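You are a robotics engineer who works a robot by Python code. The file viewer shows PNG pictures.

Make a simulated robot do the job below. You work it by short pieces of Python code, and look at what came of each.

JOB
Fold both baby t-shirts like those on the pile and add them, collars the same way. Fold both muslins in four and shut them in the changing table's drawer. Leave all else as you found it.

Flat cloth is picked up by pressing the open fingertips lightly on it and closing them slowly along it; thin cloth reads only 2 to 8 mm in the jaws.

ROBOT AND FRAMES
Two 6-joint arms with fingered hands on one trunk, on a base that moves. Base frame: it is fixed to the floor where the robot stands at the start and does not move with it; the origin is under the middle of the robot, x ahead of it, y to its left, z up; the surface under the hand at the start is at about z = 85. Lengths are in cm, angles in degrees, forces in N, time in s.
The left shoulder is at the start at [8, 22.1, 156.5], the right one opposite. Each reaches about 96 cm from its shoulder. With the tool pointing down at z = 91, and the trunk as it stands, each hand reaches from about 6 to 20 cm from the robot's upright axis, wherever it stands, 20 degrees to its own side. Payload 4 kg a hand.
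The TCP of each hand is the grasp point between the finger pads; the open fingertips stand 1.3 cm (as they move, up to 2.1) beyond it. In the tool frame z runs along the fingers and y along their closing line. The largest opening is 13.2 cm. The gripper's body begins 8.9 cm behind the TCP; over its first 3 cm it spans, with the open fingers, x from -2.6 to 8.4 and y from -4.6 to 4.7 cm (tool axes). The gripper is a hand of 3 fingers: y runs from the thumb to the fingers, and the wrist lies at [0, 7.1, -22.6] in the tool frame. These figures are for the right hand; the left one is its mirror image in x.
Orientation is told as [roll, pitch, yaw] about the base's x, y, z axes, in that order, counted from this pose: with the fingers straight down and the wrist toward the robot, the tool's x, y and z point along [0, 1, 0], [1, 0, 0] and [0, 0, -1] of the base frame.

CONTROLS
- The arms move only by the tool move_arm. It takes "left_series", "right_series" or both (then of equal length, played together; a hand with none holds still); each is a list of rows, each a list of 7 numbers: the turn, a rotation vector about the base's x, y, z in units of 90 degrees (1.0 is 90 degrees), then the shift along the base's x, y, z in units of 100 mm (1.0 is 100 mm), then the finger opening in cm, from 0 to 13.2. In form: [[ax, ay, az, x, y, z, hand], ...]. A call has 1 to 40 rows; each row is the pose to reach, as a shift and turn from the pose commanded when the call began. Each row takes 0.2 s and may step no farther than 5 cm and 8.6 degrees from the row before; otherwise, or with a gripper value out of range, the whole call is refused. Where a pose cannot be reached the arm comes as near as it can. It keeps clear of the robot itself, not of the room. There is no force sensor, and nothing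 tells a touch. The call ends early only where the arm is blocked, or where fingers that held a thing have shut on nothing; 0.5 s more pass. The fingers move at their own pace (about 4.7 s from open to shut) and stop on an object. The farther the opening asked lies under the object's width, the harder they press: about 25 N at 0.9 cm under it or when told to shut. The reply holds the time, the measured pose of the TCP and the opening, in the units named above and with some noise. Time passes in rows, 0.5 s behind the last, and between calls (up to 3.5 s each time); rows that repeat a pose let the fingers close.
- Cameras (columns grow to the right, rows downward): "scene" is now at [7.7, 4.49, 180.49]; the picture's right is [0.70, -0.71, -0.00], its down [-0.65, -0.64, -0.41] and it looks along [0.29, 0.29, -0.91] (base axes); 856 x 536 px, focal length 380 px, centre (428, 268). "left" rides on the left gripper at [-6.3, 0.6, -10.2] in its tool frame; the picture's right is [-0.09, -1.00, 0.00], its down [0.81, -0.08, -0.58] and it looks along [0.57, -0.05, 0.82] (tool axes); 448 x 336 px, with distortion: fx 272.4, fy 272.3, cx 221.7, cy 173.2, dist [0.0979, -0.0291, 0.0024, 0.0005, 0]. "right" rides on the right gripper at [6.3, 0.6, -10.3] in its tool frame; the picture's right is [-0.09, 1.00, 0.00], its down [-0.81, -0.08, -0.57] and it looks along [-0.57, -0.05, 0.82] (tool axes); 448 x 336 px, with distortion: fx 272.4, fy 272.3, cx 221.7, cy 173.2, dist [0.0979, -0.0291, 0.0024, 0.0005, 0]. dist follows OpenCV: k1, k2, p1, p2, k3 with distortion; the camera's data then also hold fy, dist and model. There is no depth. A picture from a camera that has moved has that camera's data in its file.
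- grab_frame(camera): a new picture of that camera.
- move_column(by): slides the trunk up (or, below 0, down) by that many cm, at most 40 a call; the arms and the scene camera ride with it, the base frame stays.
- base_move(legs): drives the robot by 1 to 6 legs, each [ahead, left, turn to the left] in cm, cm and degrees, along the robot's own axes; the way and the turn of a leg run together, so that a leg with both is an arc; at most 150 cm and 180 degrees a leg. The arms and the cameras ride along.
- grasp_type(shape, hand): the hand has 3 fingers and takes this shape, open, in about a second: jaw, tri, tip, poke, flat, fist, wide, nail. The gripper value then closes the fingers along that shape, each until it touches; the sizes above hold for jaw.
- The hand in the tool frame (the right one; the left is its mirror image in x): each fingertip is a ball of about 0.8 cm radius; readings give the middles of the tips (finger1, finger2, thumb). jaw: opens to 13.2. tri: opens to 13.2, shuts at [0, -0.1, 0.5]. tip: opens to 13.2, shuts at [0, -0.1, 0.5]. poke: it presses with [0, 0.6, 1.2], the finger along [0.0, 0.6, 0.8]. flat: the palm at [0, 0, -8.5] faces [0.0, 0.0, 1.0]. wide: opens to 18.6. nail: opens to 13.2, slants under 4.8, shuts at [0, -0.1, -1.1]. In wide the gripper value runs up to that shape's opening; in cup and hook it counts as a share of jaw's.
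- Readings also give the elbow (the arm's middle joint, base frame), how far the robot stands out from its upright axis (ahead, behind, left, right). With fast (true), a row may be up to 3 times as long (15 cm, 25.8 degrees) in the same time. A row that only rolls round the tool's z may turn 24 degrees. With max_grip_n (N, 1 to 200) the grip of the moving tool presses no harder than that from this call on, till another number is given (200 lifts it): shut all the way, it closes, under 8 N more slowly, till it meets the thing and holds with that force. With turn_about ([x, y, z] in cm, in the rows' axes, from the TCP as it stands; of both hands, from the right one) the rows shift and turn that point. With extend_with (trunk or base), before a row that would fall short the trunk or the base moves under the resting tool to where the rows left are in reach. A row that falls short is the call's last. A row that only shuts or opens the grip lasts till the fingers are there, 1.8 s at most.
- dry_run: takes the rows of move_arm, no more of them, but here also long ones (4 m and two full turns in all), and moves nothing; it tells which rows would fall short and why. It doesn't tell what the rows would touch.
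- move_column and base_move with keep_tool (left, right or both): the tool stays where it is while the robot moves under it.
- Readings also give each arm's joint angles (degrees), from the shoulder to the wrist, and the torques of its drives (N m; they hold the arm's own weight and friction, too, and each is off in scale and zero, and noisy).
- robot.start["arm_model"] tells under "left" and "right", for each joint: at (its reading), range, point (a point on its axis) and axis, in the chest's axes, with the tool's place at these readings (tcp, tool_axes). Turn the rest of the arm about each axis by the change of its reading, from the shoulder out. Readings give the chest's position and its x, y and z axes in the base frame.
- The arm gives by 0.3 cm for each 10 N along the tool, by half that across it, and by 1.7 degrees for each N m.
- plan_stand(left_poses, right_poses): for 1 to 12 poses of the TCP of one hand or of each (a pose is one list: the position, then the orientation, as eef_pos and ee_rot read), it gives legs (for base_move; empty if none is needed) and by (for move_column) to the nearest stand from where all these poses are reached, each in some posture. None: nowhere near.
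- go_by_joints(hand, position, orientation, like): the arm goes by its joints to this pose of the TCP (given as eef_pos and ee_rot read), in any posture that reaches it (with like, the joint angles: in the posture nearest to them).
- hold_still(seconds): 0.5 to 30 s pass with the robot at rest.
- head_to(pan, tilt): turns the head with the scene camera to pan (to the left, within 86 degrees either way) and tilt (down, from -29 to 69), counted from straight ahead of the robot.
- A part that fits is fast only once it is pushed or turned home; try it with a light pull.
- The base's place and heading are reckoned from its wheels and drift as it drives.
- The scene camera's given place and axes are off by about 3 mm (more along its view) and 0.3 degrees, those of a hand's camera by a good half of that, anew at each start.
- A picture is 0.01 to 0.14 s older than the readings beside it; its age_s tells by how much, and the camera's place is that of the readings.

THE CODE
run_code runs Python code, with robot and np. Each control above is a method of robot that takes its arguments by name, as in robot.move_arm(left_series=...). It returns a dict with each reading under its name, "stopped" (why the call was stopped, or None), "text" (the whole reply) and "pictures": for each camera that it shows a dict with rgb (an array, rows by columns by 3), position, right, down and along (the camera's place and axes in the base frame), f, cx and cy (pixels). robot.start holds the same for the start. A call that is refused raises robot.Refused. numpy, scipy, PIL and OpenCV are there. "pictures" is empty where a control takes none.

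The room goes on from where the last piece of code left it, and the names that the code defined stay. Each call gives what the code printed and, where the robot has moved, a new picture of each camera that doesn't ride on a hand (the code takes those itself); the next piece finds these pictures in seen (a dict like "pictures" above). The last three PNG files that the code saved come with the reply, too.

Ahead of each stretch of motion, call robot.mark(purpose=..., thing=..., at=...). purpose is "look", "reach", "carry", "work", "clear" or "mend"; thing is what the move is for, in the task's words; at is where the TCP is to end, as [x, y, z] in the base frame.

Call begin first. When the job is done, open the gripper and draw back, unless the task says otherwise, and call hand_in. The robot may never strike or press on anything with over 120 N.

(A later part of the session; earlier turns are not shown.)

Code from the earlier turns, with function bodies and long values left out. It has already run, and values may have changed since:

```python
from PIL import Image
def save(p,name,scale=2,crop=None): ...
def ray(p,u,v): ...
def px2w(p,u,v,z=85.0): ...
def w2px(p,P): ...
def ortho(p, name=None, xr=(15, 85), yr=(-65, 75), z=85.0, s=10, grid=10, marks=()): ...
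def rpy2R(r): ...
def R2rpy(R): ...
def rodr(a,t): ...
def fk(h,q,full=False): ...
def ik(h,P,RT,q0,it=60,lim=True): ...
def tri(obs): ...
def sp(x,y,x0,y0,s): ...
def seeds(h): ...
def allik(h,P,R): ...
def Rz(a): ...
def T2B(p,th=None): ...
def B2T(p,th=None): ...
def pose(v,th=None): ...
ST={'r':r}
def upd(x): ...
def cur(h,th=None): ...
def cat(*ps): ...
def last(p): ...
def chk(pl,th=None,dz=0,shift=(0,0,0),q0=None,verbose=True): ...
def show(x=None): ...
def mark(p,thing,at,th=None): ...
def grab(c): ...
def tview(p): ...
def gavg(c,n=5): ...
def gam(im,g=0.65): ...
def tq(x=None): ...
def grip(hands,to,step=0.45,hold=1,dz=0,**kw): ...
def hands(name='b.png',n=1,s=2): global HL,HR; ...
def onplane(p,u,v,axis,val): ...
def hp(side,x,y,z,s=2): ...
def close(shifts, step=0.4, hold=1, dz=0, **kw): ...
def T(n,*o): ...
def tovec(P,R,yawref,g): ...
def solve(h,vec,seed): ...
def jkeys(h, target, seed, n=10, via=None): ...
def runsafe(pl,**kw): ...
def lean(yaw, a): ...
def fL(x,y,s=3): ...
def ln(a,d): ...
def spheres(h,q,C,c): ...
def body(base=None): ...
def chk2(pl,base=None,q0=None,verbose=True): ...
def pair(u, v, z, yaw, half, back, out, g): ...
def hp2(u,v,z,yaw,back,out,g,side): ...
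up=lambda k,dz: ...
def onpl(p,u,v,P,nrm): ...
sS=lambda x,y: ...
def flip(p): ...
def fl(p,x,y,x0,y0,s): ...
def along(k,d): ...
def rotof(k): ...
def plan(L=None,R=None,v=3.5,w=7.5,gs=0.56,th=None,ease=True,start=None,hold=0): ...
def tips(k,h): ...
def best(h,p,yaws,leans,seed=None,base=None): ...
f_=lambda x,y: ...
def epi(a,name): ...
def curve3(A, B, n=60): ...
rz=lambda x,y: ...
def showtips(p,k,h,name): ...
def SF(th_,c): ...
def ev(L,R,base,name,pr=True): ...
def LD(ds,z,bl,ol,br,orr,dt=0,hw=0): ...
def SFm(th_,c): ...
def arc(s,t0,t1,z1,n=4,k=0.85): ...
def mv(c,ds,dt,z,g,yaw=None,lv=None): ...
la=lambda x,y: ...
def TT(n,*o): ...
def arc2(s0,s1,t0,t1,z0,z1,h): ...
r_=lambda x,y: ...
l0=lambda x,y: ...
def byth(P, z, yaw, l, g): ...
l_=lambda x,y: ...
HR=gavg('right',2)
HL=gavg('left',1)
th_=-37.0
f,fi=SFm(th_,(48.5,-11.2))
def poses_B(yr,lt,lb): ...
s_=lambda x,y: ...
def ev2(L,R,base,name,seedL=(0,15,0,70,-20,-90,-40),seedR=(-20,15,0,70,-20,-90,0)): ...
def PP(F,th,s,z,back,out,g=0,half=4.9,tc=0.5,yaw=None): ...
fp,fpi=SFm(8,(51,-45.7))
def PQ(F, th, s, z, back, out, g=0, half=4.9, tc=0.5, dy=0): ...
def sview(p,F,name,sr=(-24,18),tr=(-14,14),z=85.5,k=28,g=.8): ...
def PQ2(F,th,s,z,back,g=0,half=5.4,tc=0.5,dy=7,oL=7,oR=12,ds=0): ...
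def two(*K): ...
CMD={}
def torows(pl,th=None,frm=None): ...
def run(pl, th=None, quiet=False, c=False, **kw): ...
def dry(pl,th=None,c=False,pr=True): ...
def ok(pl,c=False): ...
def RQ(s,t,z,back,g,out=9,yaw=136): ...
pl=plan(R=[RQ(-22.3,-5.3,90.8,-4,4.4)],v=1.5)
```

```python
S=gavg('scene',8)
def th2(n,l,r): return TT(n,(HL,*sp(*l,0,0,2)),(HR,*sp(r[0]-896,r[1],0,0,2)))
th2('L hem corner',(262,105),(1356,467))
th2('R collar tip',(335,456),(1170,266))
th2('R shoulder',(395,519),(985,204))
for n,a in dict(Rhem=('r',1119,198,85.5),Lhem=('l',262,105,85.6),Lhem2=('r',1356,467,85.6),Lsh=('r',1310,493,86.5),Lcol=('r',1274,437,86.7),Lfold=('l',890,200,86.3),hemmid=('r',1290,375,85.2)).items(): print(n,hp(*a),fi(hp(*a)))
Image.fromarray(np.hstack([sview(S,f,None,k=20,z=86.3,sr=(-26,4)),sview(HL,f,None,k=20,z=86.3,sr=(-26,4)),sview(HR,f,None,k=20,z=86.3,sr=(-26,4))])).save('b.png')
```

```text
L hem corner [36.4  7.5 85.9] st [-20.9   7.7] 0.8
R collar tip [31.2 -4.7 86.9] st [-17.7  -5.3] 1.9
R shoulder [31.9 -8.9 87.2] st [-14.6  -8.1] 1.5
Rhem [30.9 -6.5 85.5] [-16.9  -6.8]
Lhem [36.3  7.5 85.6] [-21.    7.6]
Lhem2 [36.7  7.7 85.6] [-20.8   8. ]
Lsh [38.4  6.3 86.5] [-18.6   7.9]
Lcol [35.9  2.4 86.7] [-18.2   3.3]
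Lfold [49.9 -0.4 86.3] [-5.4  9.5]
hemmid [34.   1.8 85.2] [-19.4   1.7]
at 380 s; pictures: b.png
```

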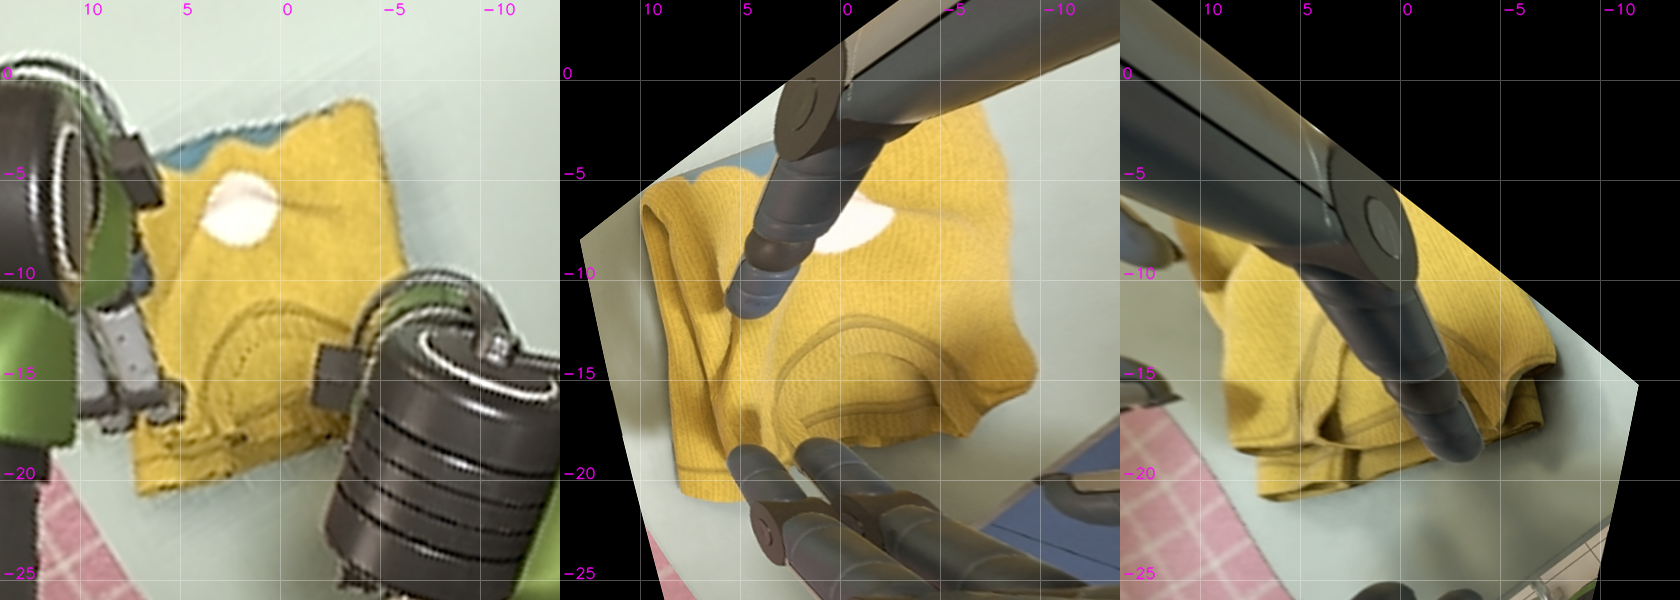

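```python
thg=-24.; g_,gi=SFm(thg,f(-18.9,0.45))
for n,p in dict(Lhem=(-20.9,7.7),Rhem=(-16.9,-6.8),Lsh=(-18.6,6.5),Rsh=(-14.6,-8.1),Lc=(-18.3,3.3),Rc=(-17.7,-5.3),Lf=(-5.2,9.6),Rf=(-1.3,-4.3)).items(): print(n,gi(f(*p)))
print(fp(0,0),fp(1,0)-fp(0,0))
for dy in (0,6):
  for base in [(0,-42,6,0),(0,-48,6,0),(0,-54,6,0),(0,-48,6,6),(-3,-48,14,0)]:
    K=[PQ2(fp,8,s,z,b,half=4.7,tc=0,dy=dy,oL=8,oR=8) for s,z,b in [(8,108,10),(7,103,12),(1,97,25),(-4.5,91.5,35),(-10,91,35)]]
    ev2(*two(*K),base,str((dy,base)),(0,15,0,70,-20,-70,-140),(0,15,0,70,-20,-70,-160))
```

```text
Lhem [-0.3  7.5]
Rhem [ 0.3 -7.5]
Lsh [1.7 5.8]
Rsh [ 2.3 -9.3]
Lc [1.2 2.6]
Rc [-0.1 -5.9]
Lf [15.4  5.8]
Rf [16.1 -8.6]
[ 51.  -45.7] [0.99026807 0.1391731 ]
(0, (0, -42, 6, 0)) errL [0.0, 0.0, 0.0, 0.0, 0.0] errR [3.7, 4.5, 8.3, 21.1, 26.2]
    gap [(0.8, 'wri', 'wri'), (0.9, 'wri', 'wri'), (1.8, 'wri', 'wri'), (0.0, 'pal', 'fin'), (1.6, 'box', 'fin')]
    j6 [-79. -72. -62. -63. -70.] [-78. -68. -43. -29. -37.] j7 [-139. -134. -114.  -90.  -87.] [-172. -172. -172. -172. -172.]
(0, (0, -48, 6, 0)) errL [0.0, 0.0, 0.0, 0.0, 0.0] errR [1.2, 1.5, 2.0, 3.0, 1.8]
    gap [(0.5, 'wri', 'wri'), (0.6, 'wri', 'wri'), (0.9, 'wri', 'wri'), (1.6, 'box', 'box'), (1.6, 'box', 'box')]
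    j6 [-79. -71. -58. -57. -66.] [-76. -66. -39. -12.  -8.] j7 [-145. -140. -119.  -92.  -88.] [-172. -172. -172. -172. -172.]
(0, (0, -54, 6, 0)) errL [0.0, 0.0, 0.0, 0.0, 0.0] errR [0.0, 0.0, 0.0, 0.0, 0.0]
    gap [(0.3, 'wri', 'wri'), (0.4, 'wri', 'wri'), (0.6, 'wri', 'wri'), (1.5, 'box', 'box'), (1.5, 'box', 'box')]
    j6 [-78. -69. -52. -50. -59.] [-75. -66. -40. -18. -19.] j7 [-151. -147. -126.  -94.  -88.] [-169. -168. -161. -127. -108.]
(0, (0, -48, 6, 6)) errL [0.0, 0.0, 0.0, 0.0, 0.0] errR [1.5, 1.9, 2.7, 4.0, 0.0]
    gap [(0.6, 'wri', 'wri'), (0.7, 'wri', 'wri'), (1.4, 'wri', 'wri'), (1.6, 'box', 'box'), (1.5, 'box', 'box')]
    j6 [-70. -62. -51. -55. -63.] [-67. -57. -29.  -3.   2.] j7 [-141. -135. -110.  -80.  -77.] [-172. -172. -172. -172. -147.]
(0, (-3, -48, 14, 0)) errL [0.0, 0.0, 0.0, 0.0, 0.0] errR [1.7, 2.1, 3.4, 8.6, 13.6]
    gap [(0.5, 'wri', 'wri'), (0.6, 'wri', 'wri'), (0.9, 'wri', 'wri'), (2.0, 'fin', 'fin'), (0.9, 'fin', 'fin')]
    j6 [-74. -66. -53. -51. -58.] [-76. -67. -40. -14. -12.] j7 [-145. -141. -122.  -95.  -91.] [-172. -172. -172. -172. -172.]
(6, (0, -42, 6, 0)) errL [0.0, 0.0, 0.0, 0.0, 0.0] errR [1.3, 1.8, 4.2, 15.3, 22.7]
    gap [(-0.7, 'wri', 'wri'), (-0.6, 'wri', 'wri'), (0.0, 'wri', 'wri'), (0.8, 'fin', 'fin'), (0.7, 'pal', 'fin')]
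    j6 [-82. -75. -66. -67. -74.] [-78. -68. -41. -21. -29.] j7 [-133. -128. -108.  -86.  -83.] [-172. -172. -172. -172. -172.]
(6, (0, -48, 6, 0)) errL [0.0, 0.0, 0.0, 0.0, 0.0] errR [0.0, 0.0, 0.0, 0.0, 0.0]
    gap [(-1.0, 'wri', 'wri'), (-0.9, 'wri', 'wri'), (-0.5, 'wri', 'wri'), (0.2, 'wri', 'wri'), (0.6, 'wri', 'wri')]
    j6 [-81. -74. -62. -62. -70.] [-77. -67. -40. -13. -10.] j7 [-139. -134. -113.  -88.  -84.] [-169. -169. -166. -151. -135.]
(6, (0, -54, 6, 0)) errL [0.0, 0.0, 0.0, 0.0, 0.0] errR [0.0, 0.0, 0.0, 0.0, 0.0]
    gap [(-1.1, 'wri', 'wri'), (-1.0, 'wri', 'wri'), (-0.7, 'wri', 'wri'), (0.9, 'wri', 'wri'), (1.6, 'box', 'box')]
    j6 [-81. -72. -56. -54. -63.] [-76. -67. -42. -23. -25.] j7 [-145. -141. -119.  -90.  -84.] [-162. -161. -150. -114. -100.]
(6, (0, -48, 6, 6)) errL [0.0, 0.0, 0.0, 0.0, 0.0] errR [0.0, 0.0, 0.0, 0.0, 0.0]
    gap [(-0.8, 'wri', 'wri'), (-0.7, 'wri', 'wri'), (-0.1, 'wri', 'wri'), (1.4, 'wri', 'wri'), (1.6, 'box', 'box')]
    j6 [-73. -65. -56. -59. -68.] [-67. -57. -30.  -5.  -5.] j7 [-135. -129. -104.  -76.  -73.] [-169. -169. -165. -117.  -70.]
(6, (-3, -48, 14, 0)) errL [0.0, 0.0, 0.0, 0.0, 0.0] errR [0.0, 0.0, 0.0, 0.0, 0.0]
    gap [(-0.9, 'wri', 'wri'), (-0.9, 'wri', 'wri'), (-0.6, 'wri', 'wri'), (0.1, 'wri', 'wri'), (0.3, 'wri', 'wri')]
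    j6 [-76. -69. -57. -55. -62.] [-77. -67. -40. -13.  -8.] j7 [-139. -134. -115.  -90.  -86.] [-170. -170. -170. -165. -161.]
at 380 s; pictures: none, as the robot has not moved
```

```python
def BT(F,th,s,z,back,g,half=4.9,tc=0,dy=3,oL=7,oR=7,ds=0,by='thumb'):
    # pair of poses given by the middle of the thumb tip (or of the fingertips)
    out=[]
    for k in PQ2(F,th,s,z,back,g,half,tc,dy,oL,oR,ds):
        P,R=pose(k); t=B2T(R@np.array([0,-(g/2+.85),.4] if by=='thumb' else [0,g/2+.8,.5])); out.append([k[0]-t[0],k[1]-t[1],k[2]-t[2]]+list(k[3:]))
    return tuple(out)
kb=dict(half=4.9,tc=-0.9,ds=-0.15)
pl=plan(*two(BT(g_,thg,5.0,90.0,9,4.8,**kb),BT(g_,thg,5.2,87.15,11.5,4.8,**kb)),v=2.2); Q=chk2(pl)
for h in pl: print(h,[(gi(p),p[2]) for p in tips(pl[h][-1],h)],[tips(k,h)[:,2].min() for k in pl[h]],[tips(k,h)[2,2] for k in pl[h]])
if ok(pl):
    mark('reach','yellow t-shirt',[*g_(2,-0.9),87])
    run(pl); tq(); hands('h.png',3)
```

```text
left 6 rows; bad [] err 0.0 min [ -44.  -16.  106.  -24.  -70. -165.] max [ -35.   -2.  113.   -2.  -45. -139.] step 8.0
right 6 rows; bad [] err 0.0 min [ -40.  -28.  117.  -45.  -82. -113.] max [ -35.  -28.  126.  -34.  -59. -102.] step 7.0
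  gap (np.float64(0.4), 3, 'wrist', 'wrist') rightmost (np.float64(-29.4), 0, 'elbow') lowest (np.float64(94.3), 5, 'palm')
left [(array([-1.2,  2.4]), np.float64(86.0)), (array([-1.3,  4.7]), np.float64(85.7)), (array([5. , 4.1]), np.float64(87.1))] [np.float64(90.0), np.float64(90.1), np.float64(89.5), np.float64(88.0), np.float64(86.4), np.float64(85.7)] [np.float64(90.0), np.float64(90.2), np.float64(90.3), np.float64(89.3), np.float64(87.9), np.float64(87.1)]
right [(array([-1. , -6.6]), np.float64(85.7)), (array([-0.9, -4.1]), np.float64(86.0)), (array([ 5.3, -5.8]), np.float64(87.1))] [np.float64(90.2), np.float64(90.0), np.float64(89.5), np.float64(88.0), np.float64(86.4), np.float64(85.7)] [np.float64(90.2), np.float64(90.3), np.float64(90.3), np.float64(89.3), np.float64(87.9), np.float64(87.1)]
every row is in reach
t 381.4 stopped: None chest [ -0.6  10.1 147. ]
  left [  36.81    3.34   87.17 -200.87   -7.63   11.26] w 4.75 q [-44.2, -16.2, 0.0, 108.8, -24.4, -45.8, -138.3]
  right [ 33.24  -5.34  87.12 153.24 -13.36  -1.55] w 4.79 q [-36.6, -28.7, 0.0, 117.3, -45.0, -59.4, -106.1]
    left tq [1.01, 2.88, 0.5, 8.43, -0.28, 0.29, 0.04] tips [[-1.21, 3.14, 0.5], [1.24, 3.17, 0.52], [-0.12, -3.34, 0.44]]
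    right tq [-0.41, -2.21, -0.29, 6.13, -0.26, -0.04, -0.09] tips [[1.23, 3.02, 0.42], [-1.19, 3.19, 0.52], [0.08, -3.32, 0.4]]
at 381 s; pictures: scene, h.png
```

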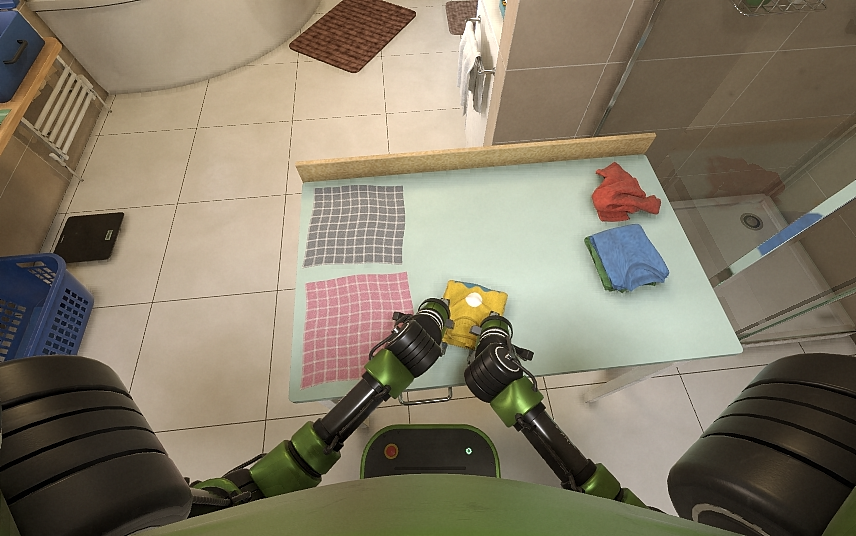

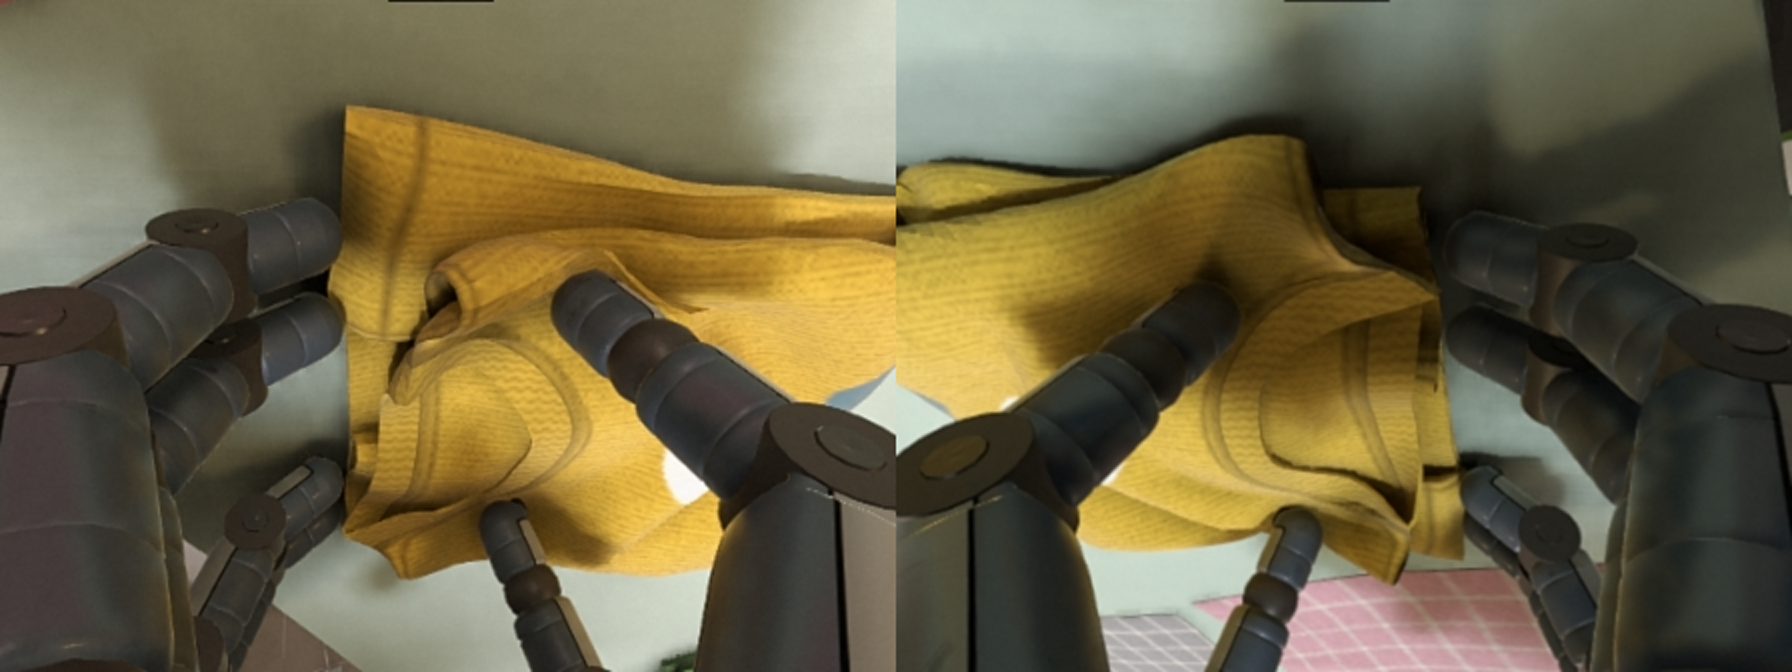

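```python
ks=[BT(g_,thg,5.2,87.15,np.degrees(np.arcsin(1.3/(g+1.7))),g,**kb) for g in (4.0,3.0,2.0,1.5)]
e=[list(k) for k in ks[-1]]; e[0][6]=e[1][6]=0; e[0][2]+=.1; e[1][2]+=.1
pl=plan(*two(*ks,e),start=CMD,gs=0.38,w=4,ease=False,hold=1); Q=chk2(pl)
if ok(pl,True):
    mark('work','yellow t-shirt',[*g_(3.7,-0.9),87])
    run(pl,c=True,max_grip_n=18); tq(); hands('h.png',3)
```

```text
left 14 rows; bad [] err 0.0 min [ -46.  -19.  105.  -45.  -44. -139.] max [ -44.  -16.  108.  -25.  -33. -120.] step 5.0
right 14 rows; bad [] err 0.0 min [ -43.  -29.  112.  -64.  -59. -106.] max [-36. -28. 116. -46. -58. -89.] step 4.0
  gap (np.float64(0.6), 0, 'wrist', 'wrist') rightmost (np.float64(-30.3), 13, 'elbow') lowest (np.float64(93.5), 8, 'palm')
every row is in reach
t 385.2 stopped: None chest [ -0.4  10.  147. ]
  left [  38.38    2.8    87.05 -201.11  -18.95   16.12] w 1.01 q [-46.9, -19.1, 0.0, 106.0, -44.9, -33.9, -119.4]
  right [ 34.79  -6.12  86.98 152.98 -24.61   3.44] w 0.58 q [-43.2, -29.7, 0.0, 112.8, -63.7, -59.1, -89.1]
    left tq [0.78, 2.5, 0.28, 9.9, -0.38, 0.59, 0.1] tips [[-1.2, 0.97, 0.43], [1.24, 0.9, 0.37], [-0.01, -0.96, 0.16]]
    right tq [-0.37, -1.48, -0.28, 8.57, -0.72, 0.1, 0.02] tips [[1.2, 0.84, 0.43], [-1.2, 0.78, 0.36], [0.0, -0.8, 0.24]]
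at 385 s; pictures: scene, h.png
```

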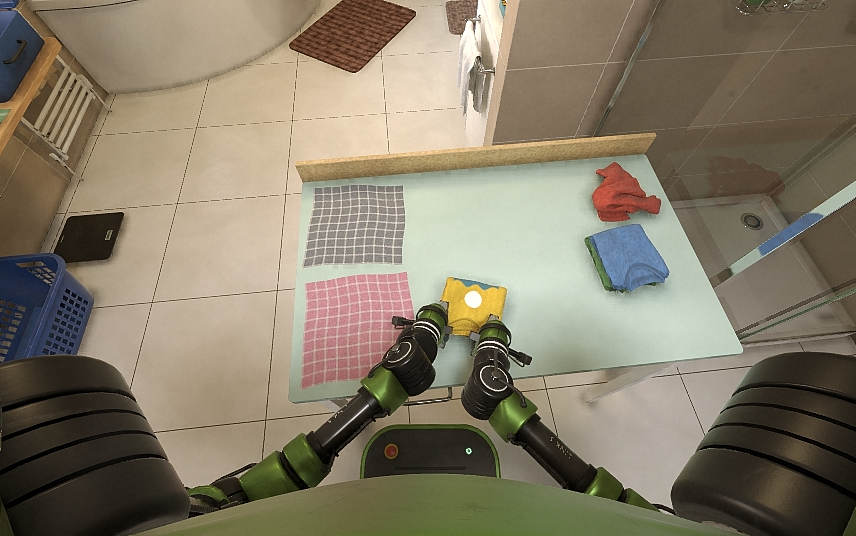

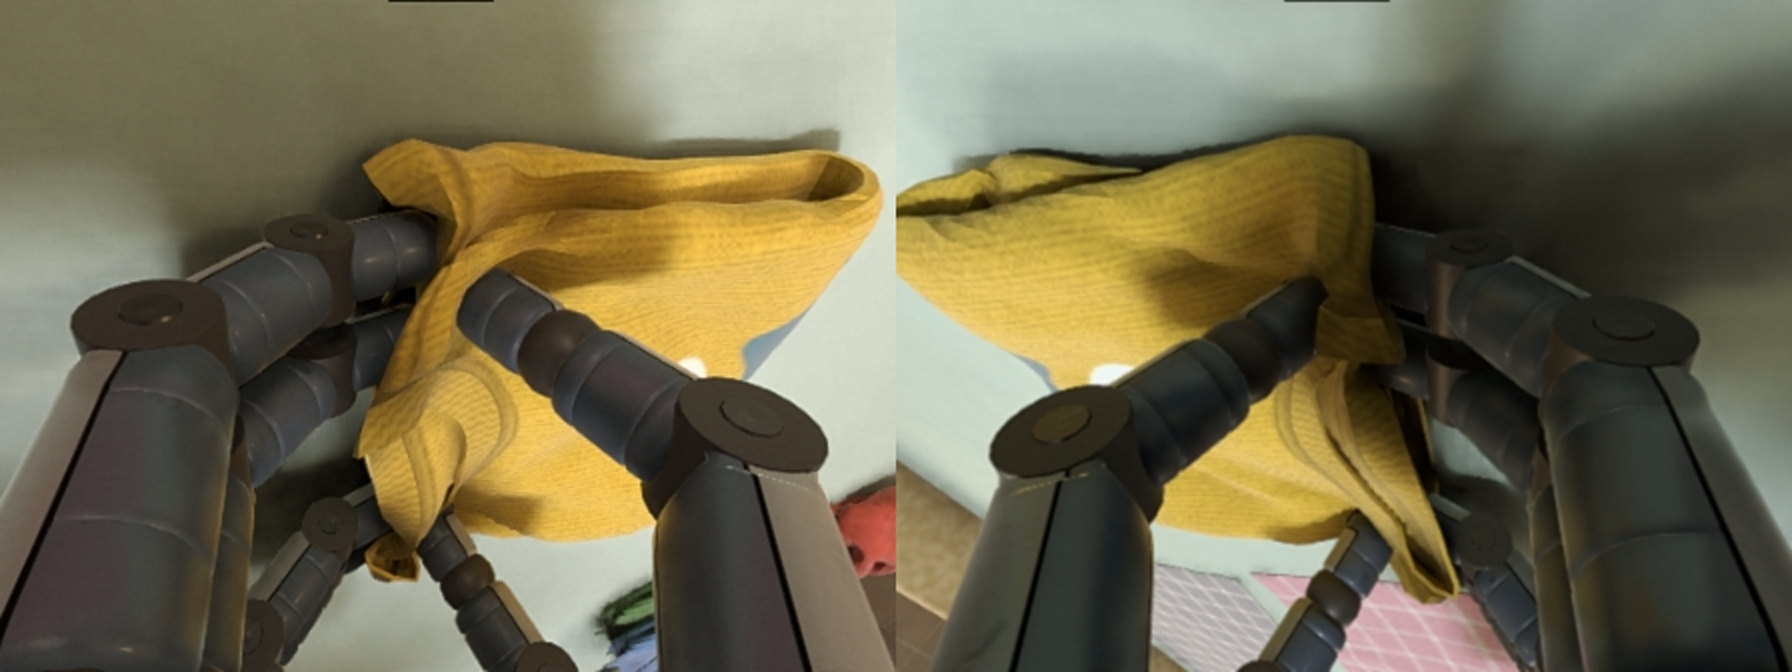

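```python
kc=dict(half=4.9,tc=-0.9,dy=3,oL=7,oR=7,ds=-0.15)
print(gi(CMD['left']),gi(CMD['right']),CMD['left'])
pl=plan(*two(PQ2(g_,thg,4.6,90,22,**kc),PQ2(g_,thg,6.5,94.5,18,**kc)),start=CMD,v=1.8); Q=chk2(pl)
if ok(pl,True):
    mark('carry','yellow t-shirt',[*g_(6.5,-0.9),94.5])
    run(pl,c=True); hands('h.png',3); S=gavg('scene',4); save(gam(S['rgb'],.9),'a.png',7,crop=(400,250,550,380))
```

```text
[3.4 3.9] [ 3.7 -5.7] [  38.40210518    2.72514114   86.9750427  -201.          -19.05005519   16.14408498    0.        ]
left 6 rows; bad [] err 0.0 min [ -46.  -19.  107.  -41.  -49. -144.] max [ -42.  -13.  116.  -23.  -35. -123.] step 6.0
right 6 rows; bad [] err 0.0 min [ -42.  -29.  114.  -62.  -61. -116.] max [-31. -26. 126. -45. -58. -92.] step 6.0
  gap (np.float64(0.3), 5, 'wrist', 'wrist') rightmost (np.float64(-30.2), 0, 'elbow') lowest (np.float64(94.5), 0, 'palm')
every row is in reach
t 386.9 stopped: None chest [ -0.4  10.  147. ]
  left [  41.14    1.61   94.5  -200.95  -13.81   13.58] w 1.01 q [-42.5, -12.9, 0.0, 115.9, -24.1, -49.3, -143.1]
  right [ 37.45  -7.39  94.49 153.06 -19.29   1.01] w 0.54 q [-31.4, -27.0, 0.0, 126.3, -45.0, -60.5, -115.7]
at 387 s; pictures: scene, h.png, a.png
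```

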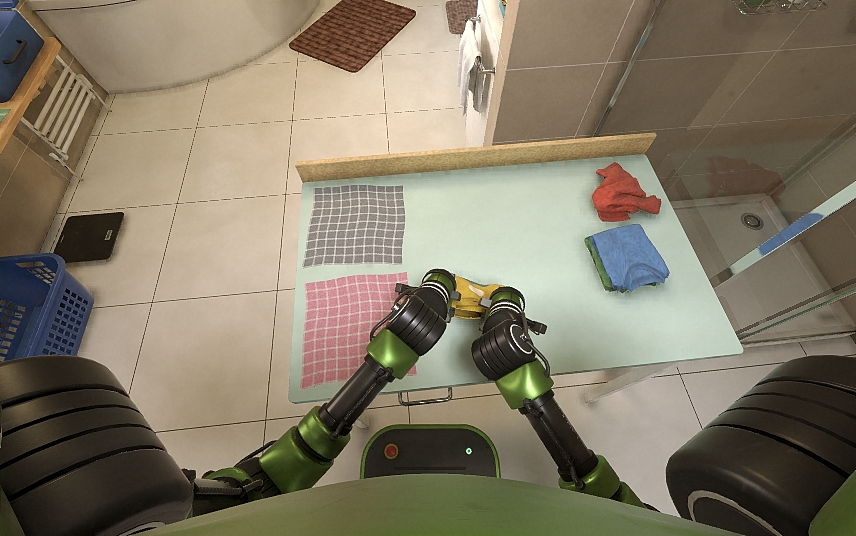

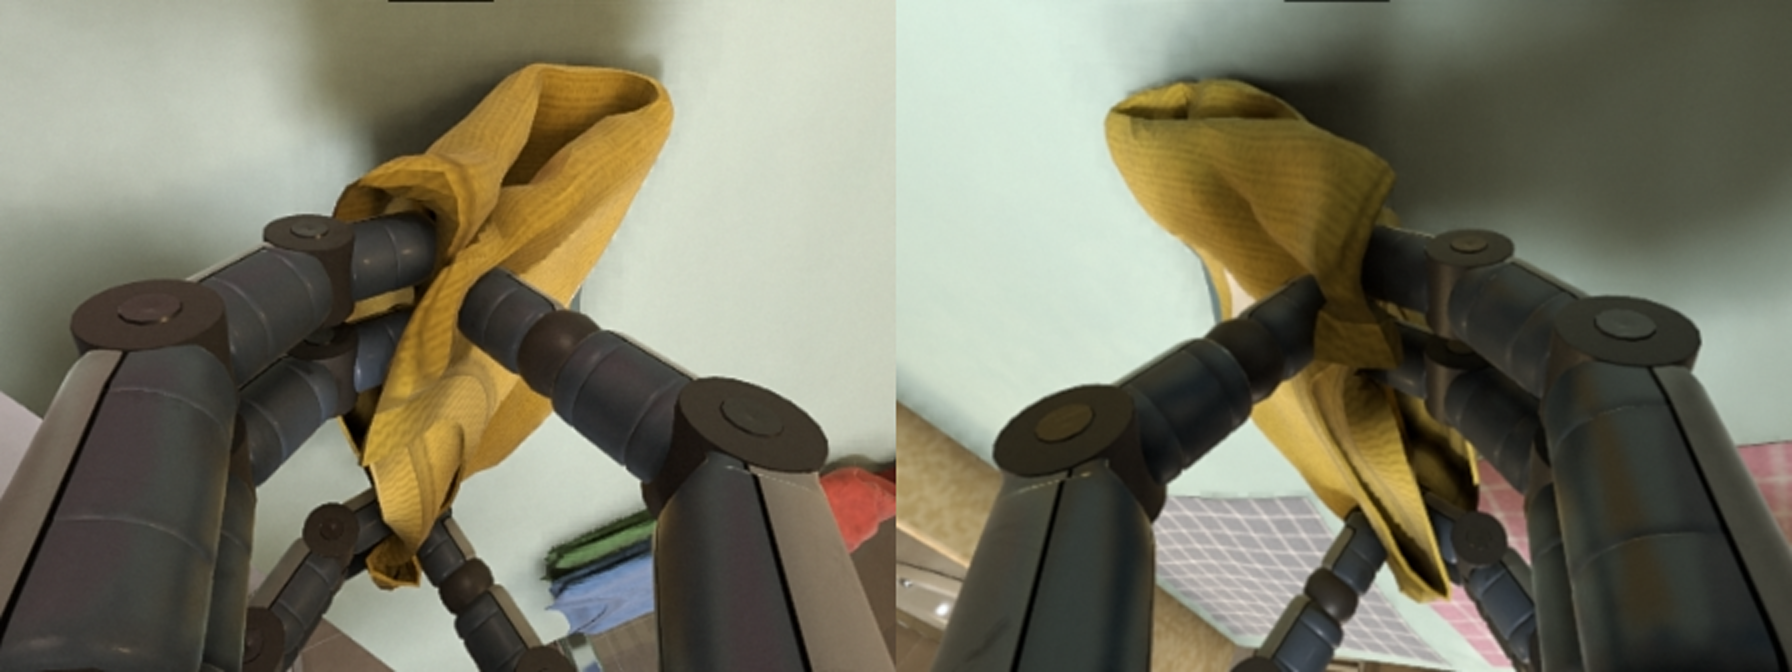

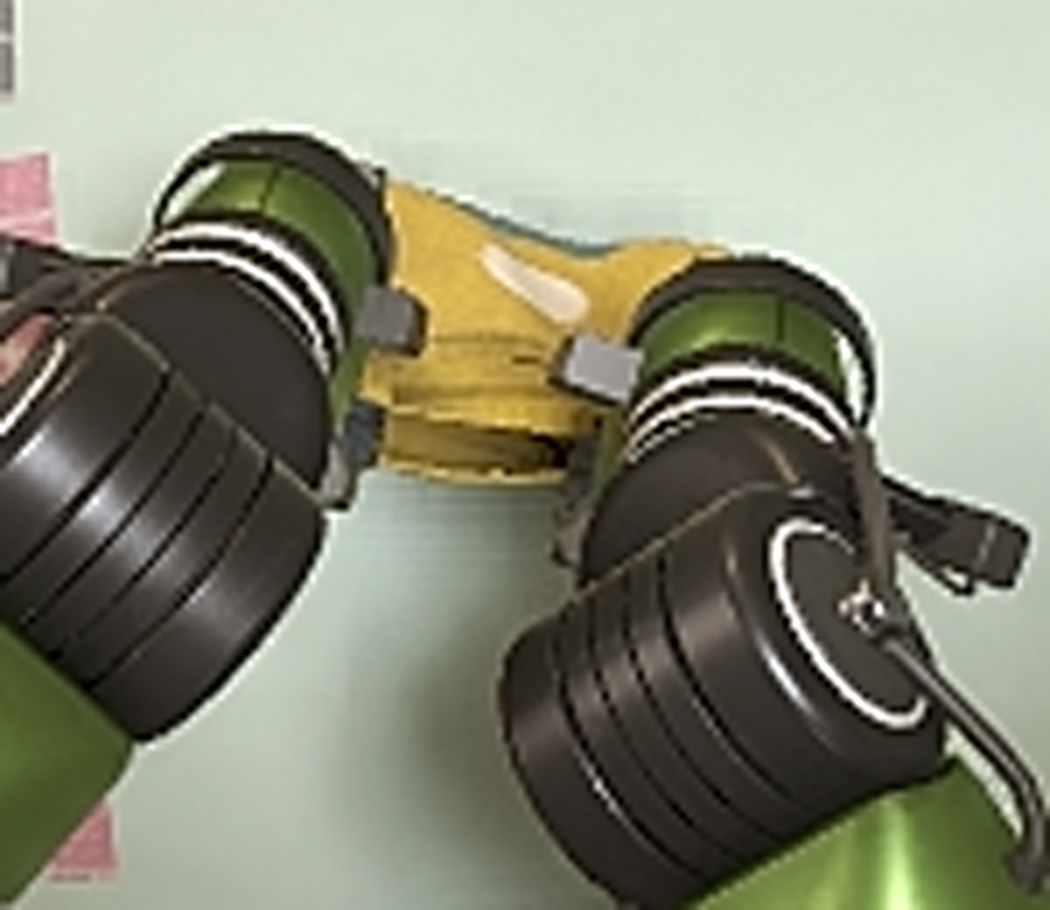

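```python
x=ST['r']; print(x['robot x, y, heading'], B2T([*x['robot x, y, heading'][:2],0]))
F1,_=SFm(-17,g_(11,-0.9)); F2,_=SFm(1.9,(56.5,2.5))
kd=dict(half=4.9,tc=0,dy=3,oL=7,oR=7)
pl=plan(*two(PQ2(g_,thg,10,101,15,**kc),PQ2(F1,-15,4,106.5,12,**kd),PQ2(F2,1.9,0,107,12,**kd)),v=2.6,w=5); Q=chk2(pl)
chk2({h:k[-1:] for h,k in pl.items()},q0={h:Q[h][-1] for h in Q})
print(Q['left'][-1].round(),Q['right'][-1].round())
if ok(pl):
    mark('carry','yellow t-shirt',[*fp(7,0),107])
    run(pl); hands('h.png',3)
```

```text
[-3.89, 9.31, 14.5] [-0.36562585 10.08337829  0.        ]
left 13 rows; bad [] err 0.0 min [ -41.  -11.  113.  -24.  -78. -154.] max [ -26.   12.  120.  -15.  -51. -146.] step 5.0
right 13 rows; bad [] err 0.0 min [ -30.  -25.  114.  -43.  -77. -166.] max [ -11.   11.  135.   -5.  -62. -119.] step 8.0
  gap (np.float64(-0.9), 7, 'wrist', 'wrist') rightmost (np.float64(-26.9), 0, 'elbow') lowest (np.float64(102.7), 0, 'palm')
left 1 rows; bad [] err 0.0 min [ -26.   11.  113.  -24.  -78. -146.] max [ -26.   11.  113.  -24.  -78. -146.] step 0
right 1 rows; bad [] err 0.0 min [ -17.   11.  114.   -5.  -73. -166.] max [ -17.   11.  114.   -5.  -73. -166.] step 0
  gap (np.float64(-0.7), 0, 'wrist', 'wrist') rightmost (np.float64(-19.8), 0, 'elbow') lowest (np.float64(105.1), 0, 'elbow')
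[ -26.   11.    0.  113.  -24.  -78. -146.] [ -17.   11.    0.  114.   -5.  -73. -166.]
every row is in reach
t 390.9 stopped: None chest [ -0.2  10.  147. ]
  left [  56.34    7.4   106.99 -175.2   -12.34    6.68] w 0.97 q [-26.4, 10.9, 0.0, 114.3, -24.0, -78.1, -145.5]
  right [ 56.59  -2.47 106.97 178.88 -11.88  -7.26] w 0.47 q [-16.8, 10.0, 0.0, 115.6, -4.6, -73.4, -165.8]
at 391 s; pictures: scene, h.png
```

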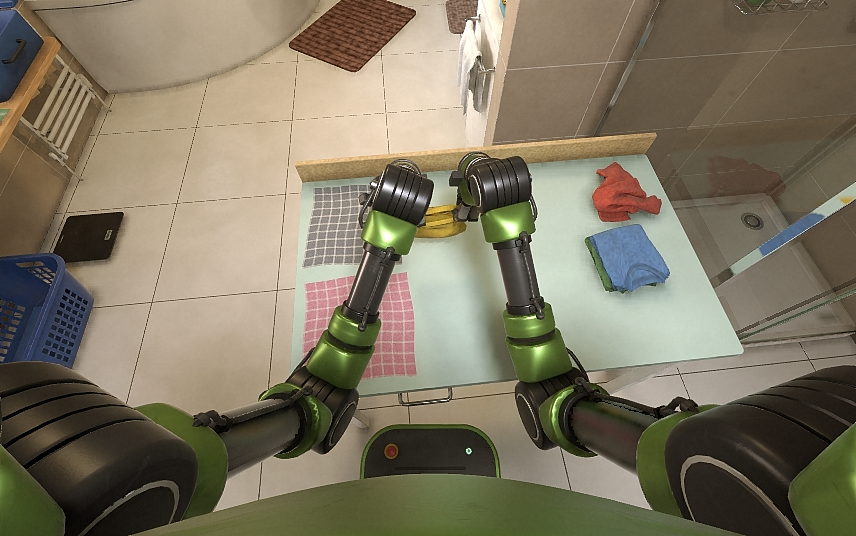

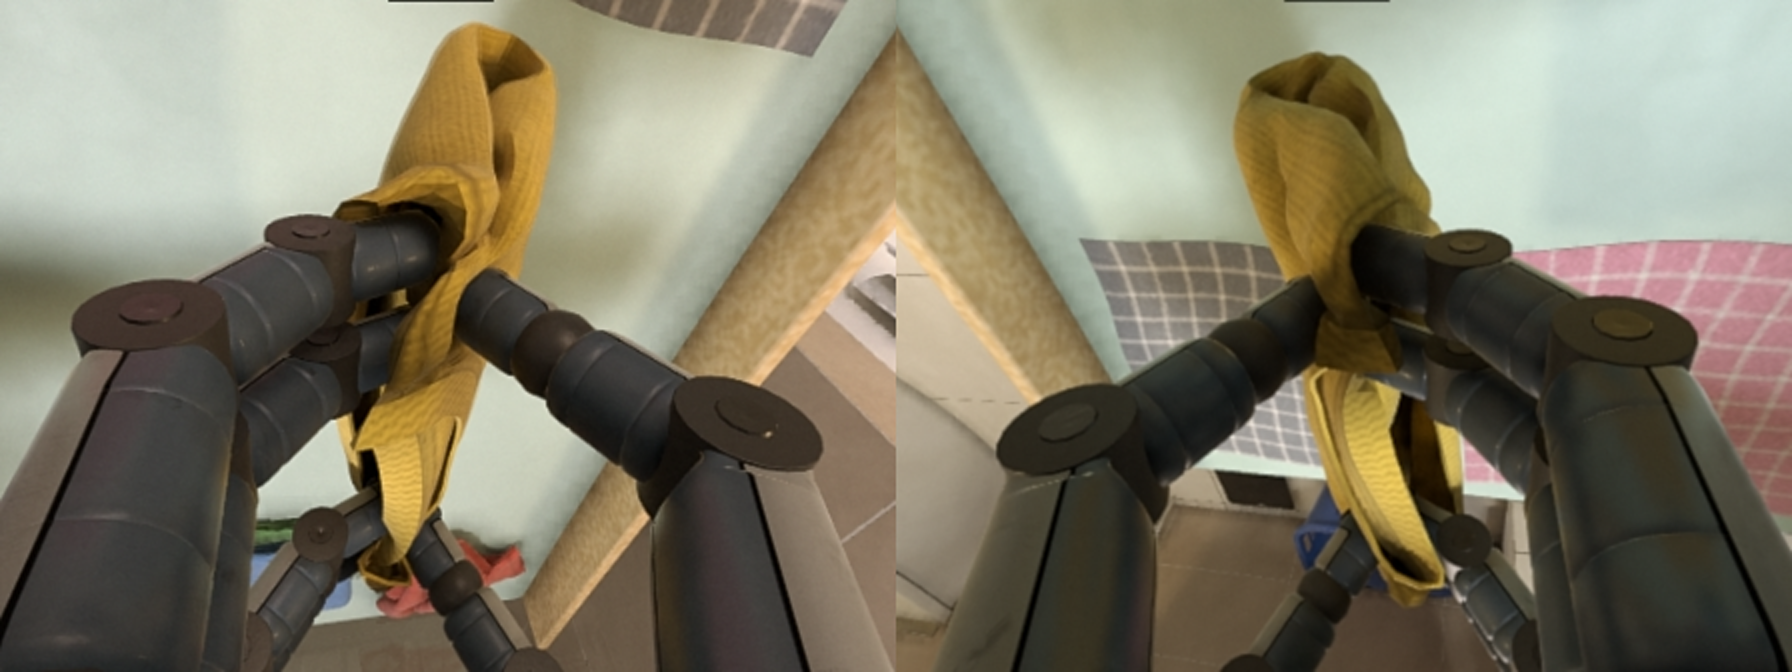

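```python
mark('carry','yellow t-shirt',[*fp(7,0),107])
x=upd(robot.base_move(legs=[[2.6,-53.5,6]])); show(x); print(x['robot x, y, heading'])
S=gavg('scene',6); ortho(S,'o.png',xr=(15,90),yr=(-75,0),z=88.5,s=12,grid=10); hands('h.png',4)
for h in('left','right'): print(h,fpi(cur(h)))
```

```text
t 394.8 stopped: None chest [  0.  -42.3 147. ]
  left [  56.48  -38.4   106.98 -168.51  -13.05    5.3 ] w 0.94 q [-26.4, 10.9, 0.0, 114.3, -24.0, -78.1, -145.5]
  right [ 57.92 -48.19 107.02 185.58 -10.84  -8.69] w 0.47 q [-16.7, 10.1, 0.0, 115.5, -4.4, -73.5, -165.9]
[14.66, -39.7, 21.6]
left [6.4 6.5]
right [ 6.5 -3.4]
at 395 s; pictures: scene, o.png, h.png
```

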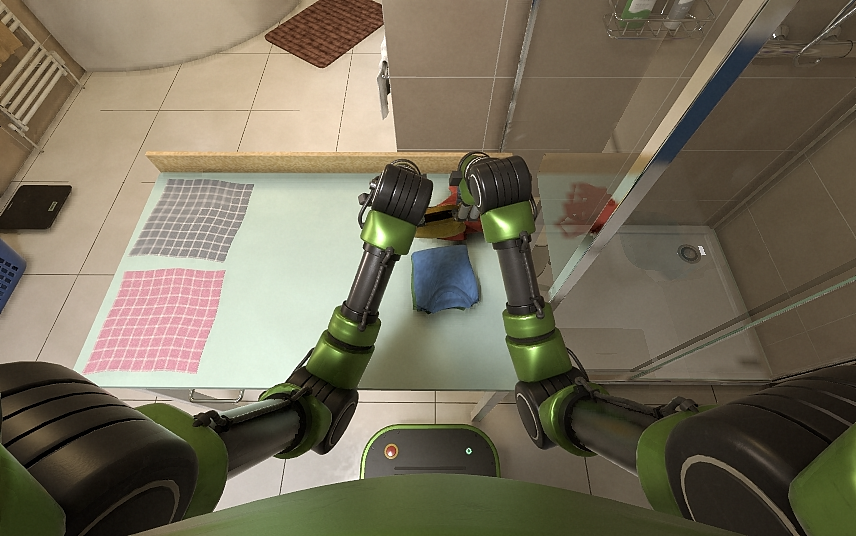

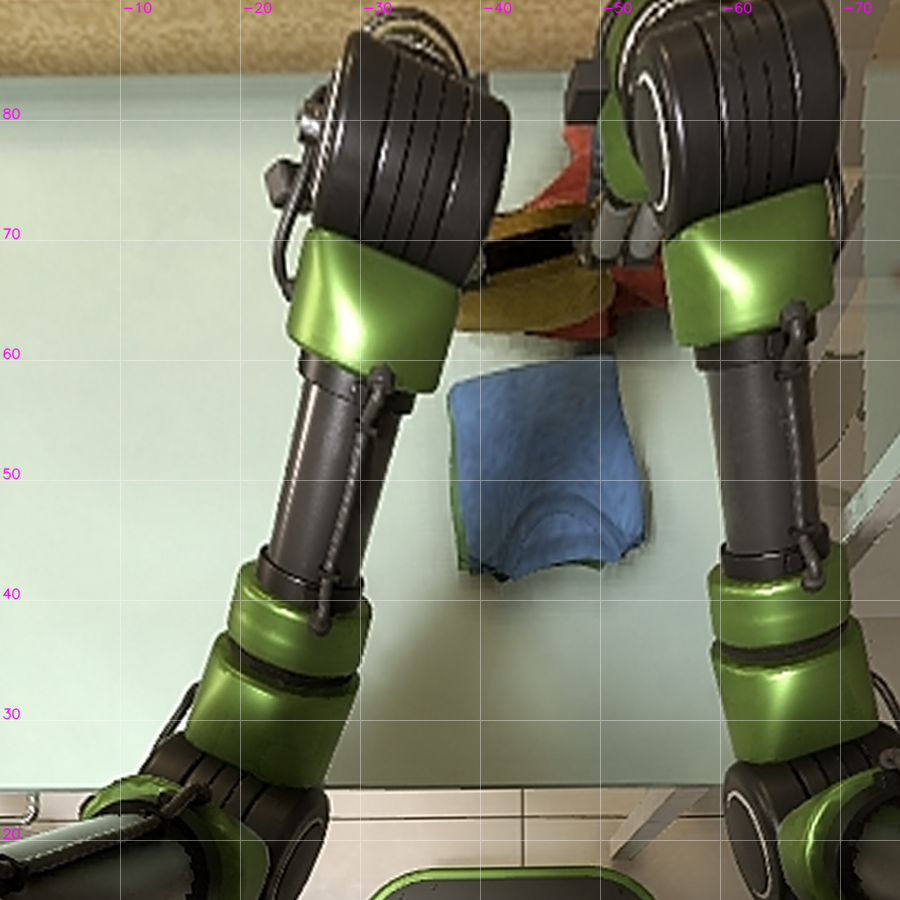

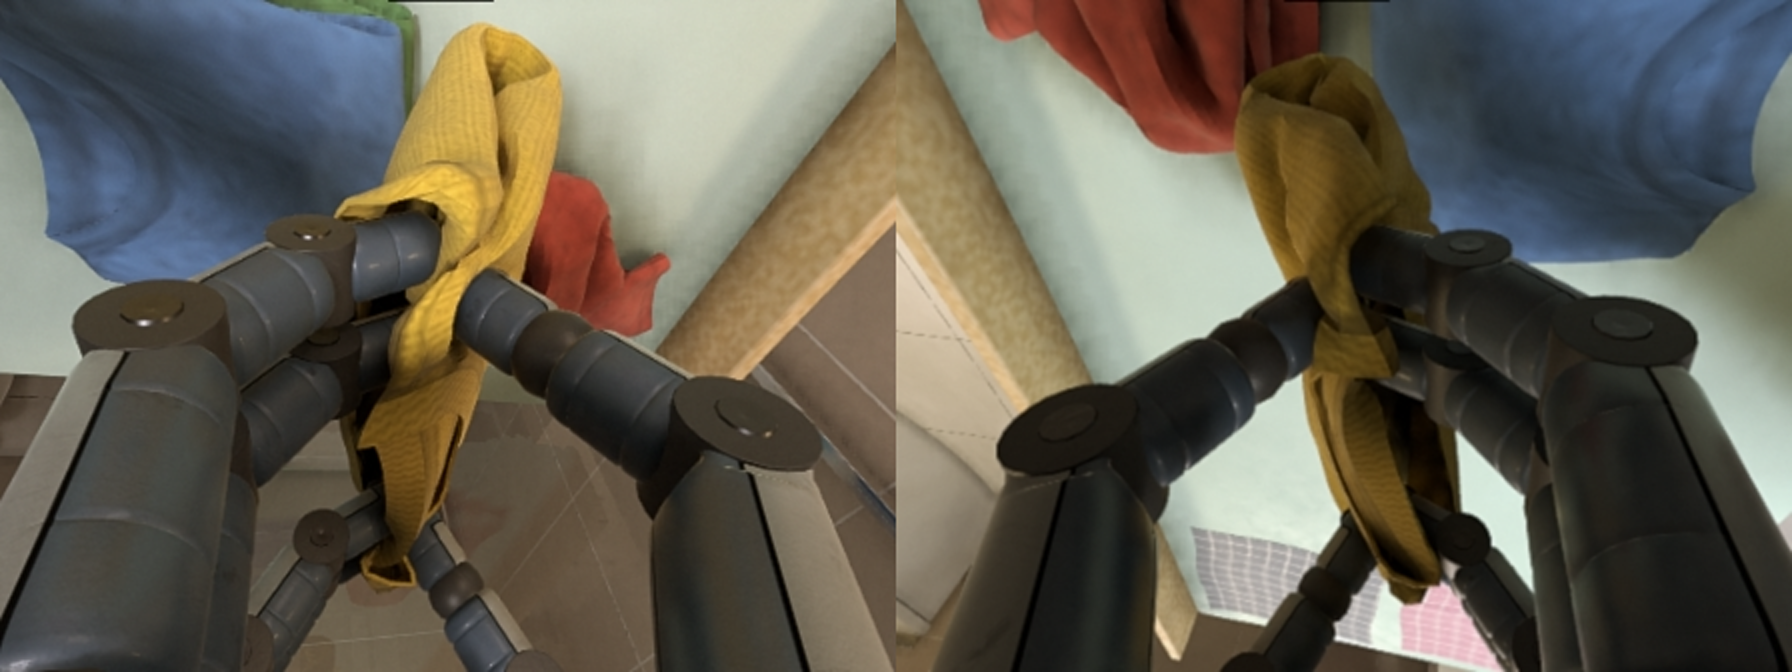

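```python
fp,fpi=SFm(9,(51,-45.1))
def ont(p,x,y,F,Fi,t):
    o=np.array(p['position']); d=ray(p,x,y); l=np.array(F(0,1))-np.array(F(0,0)); k=(t-(o[:2]-F(0,0))@l)/(d[:2]@l); P=o+k*d; return np.r_[Fi(P),round(P[2],1)]
tcur=(fpi(cur('left'))[1]+fpi(cur('right'))[1])/2; print(tcur,fpi(cur('left')),fpi(cur('right')))
for xy in((485,24),(560,80),(440,60)): print('L',ont(HL,*sp(*xy,0,0,2),fp,fpi,tcur+6.7))
for xy in((1320,54),(1240,95),(1375,75)): print('R',ont(HR,*sp(xy[0]-896,xy[1],0,0,2),fp,fpi,tcur-7.7))
print('pile',[fpi(hp(*a)) for a in [('l',400,35,88.3),('l',46,235,88.5),('l',100,278,88.5),('r',1755,190,88.5),('r',1688,255,88.5),('r',1375,30,88.5)]])
print([fpi(px2w(S,*a,88.5)) for a in [(412,254),(466,245),(479,300),(415,305)]])
```

```text
0.8500000000000001 [6.5 5.8] [ 6.3 -4.1]
L [11.4  7.5 89.5]
L [12.6  7.5 96.1]
L [ 8.3  7.6 95.2]
R [ 8.5 -6.9 97.2]
R [ 10.2  -6.9 100.3]
R [ 6.3 -6.9 99.9]
pile [array([7.9, 6.4]), array([-8.8, -4.4]), array([-7.2, -7. ]), array([-8.7,  3.8]), array([-6.8,  7.3]), array([ 8.2, -5.2])]
[array([7.5, 6.4]), array([ 8.2, -7.5]), array([-7.2, -7.7]), array([-6.3,  7.4])]
at 395 s; pictures: none, as the robot has not moved
```

```python
ke=dict(half=4.9,tc=0.2,dy=3,oL=7,oR=7)
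pl=plan(*two(*[PQ2(fp,9,s,z,b,**ke) for s,z,b in[(5.4,103,15),(1.7,100.3,22),(-2.3,96,29),(-4.2,92.6,33)]]),v=1.8,w=4); Q=chk2(pl)
if ok(pl):
    mark('carry','yellow t-shirt',[*fp(-4.2,0),92.6])
    run(pl); hands('h.png',3); S=gavg('scene',6); Image.fromarray(sview(S,fp,None,k=26,z=90,sr=(-16,16),tr=(-16,16))).save('b.png')
```

```text
left 12 rows; bad [] err 0.0 min [ -47.  -13.  106.  -67.  -76. -145.] max [-26.  10. 114. -24. -56. -97.] step 6.0
right 12 rows; bad [] err 0.0 min [ -22.  -22.  113.  -33.  -72. -166.] max [ -16.   10.  119.   -4.  -22. -137.] step 6.0
  gap (np.float64(-0.6), 3, 'wrist', 'wrist') rightmost (np.float64(-77.4), 11, 'elbow') lowest (np.float64(98.3), 11, 'cam')
every row is in reach
t 397.7 stopped: None chest [ -0.1 -42.6 147. ]
  left [  46.05  -40.91   92.66 -168.04  -33.55    1.82] w 0.94 q [-47.3, -13.3, 0.0, 106.3, -67.1, -56.3, -97.1]
  right [ 47.51 -50.56  92.61 185.82 -31.4  -11.89] w 0.47 q [-22.2, -22.2, 0.0, 113.2, -33.3, -21.8, -136.4]
at 398 s; pictures: scene, h.png, b.png
```

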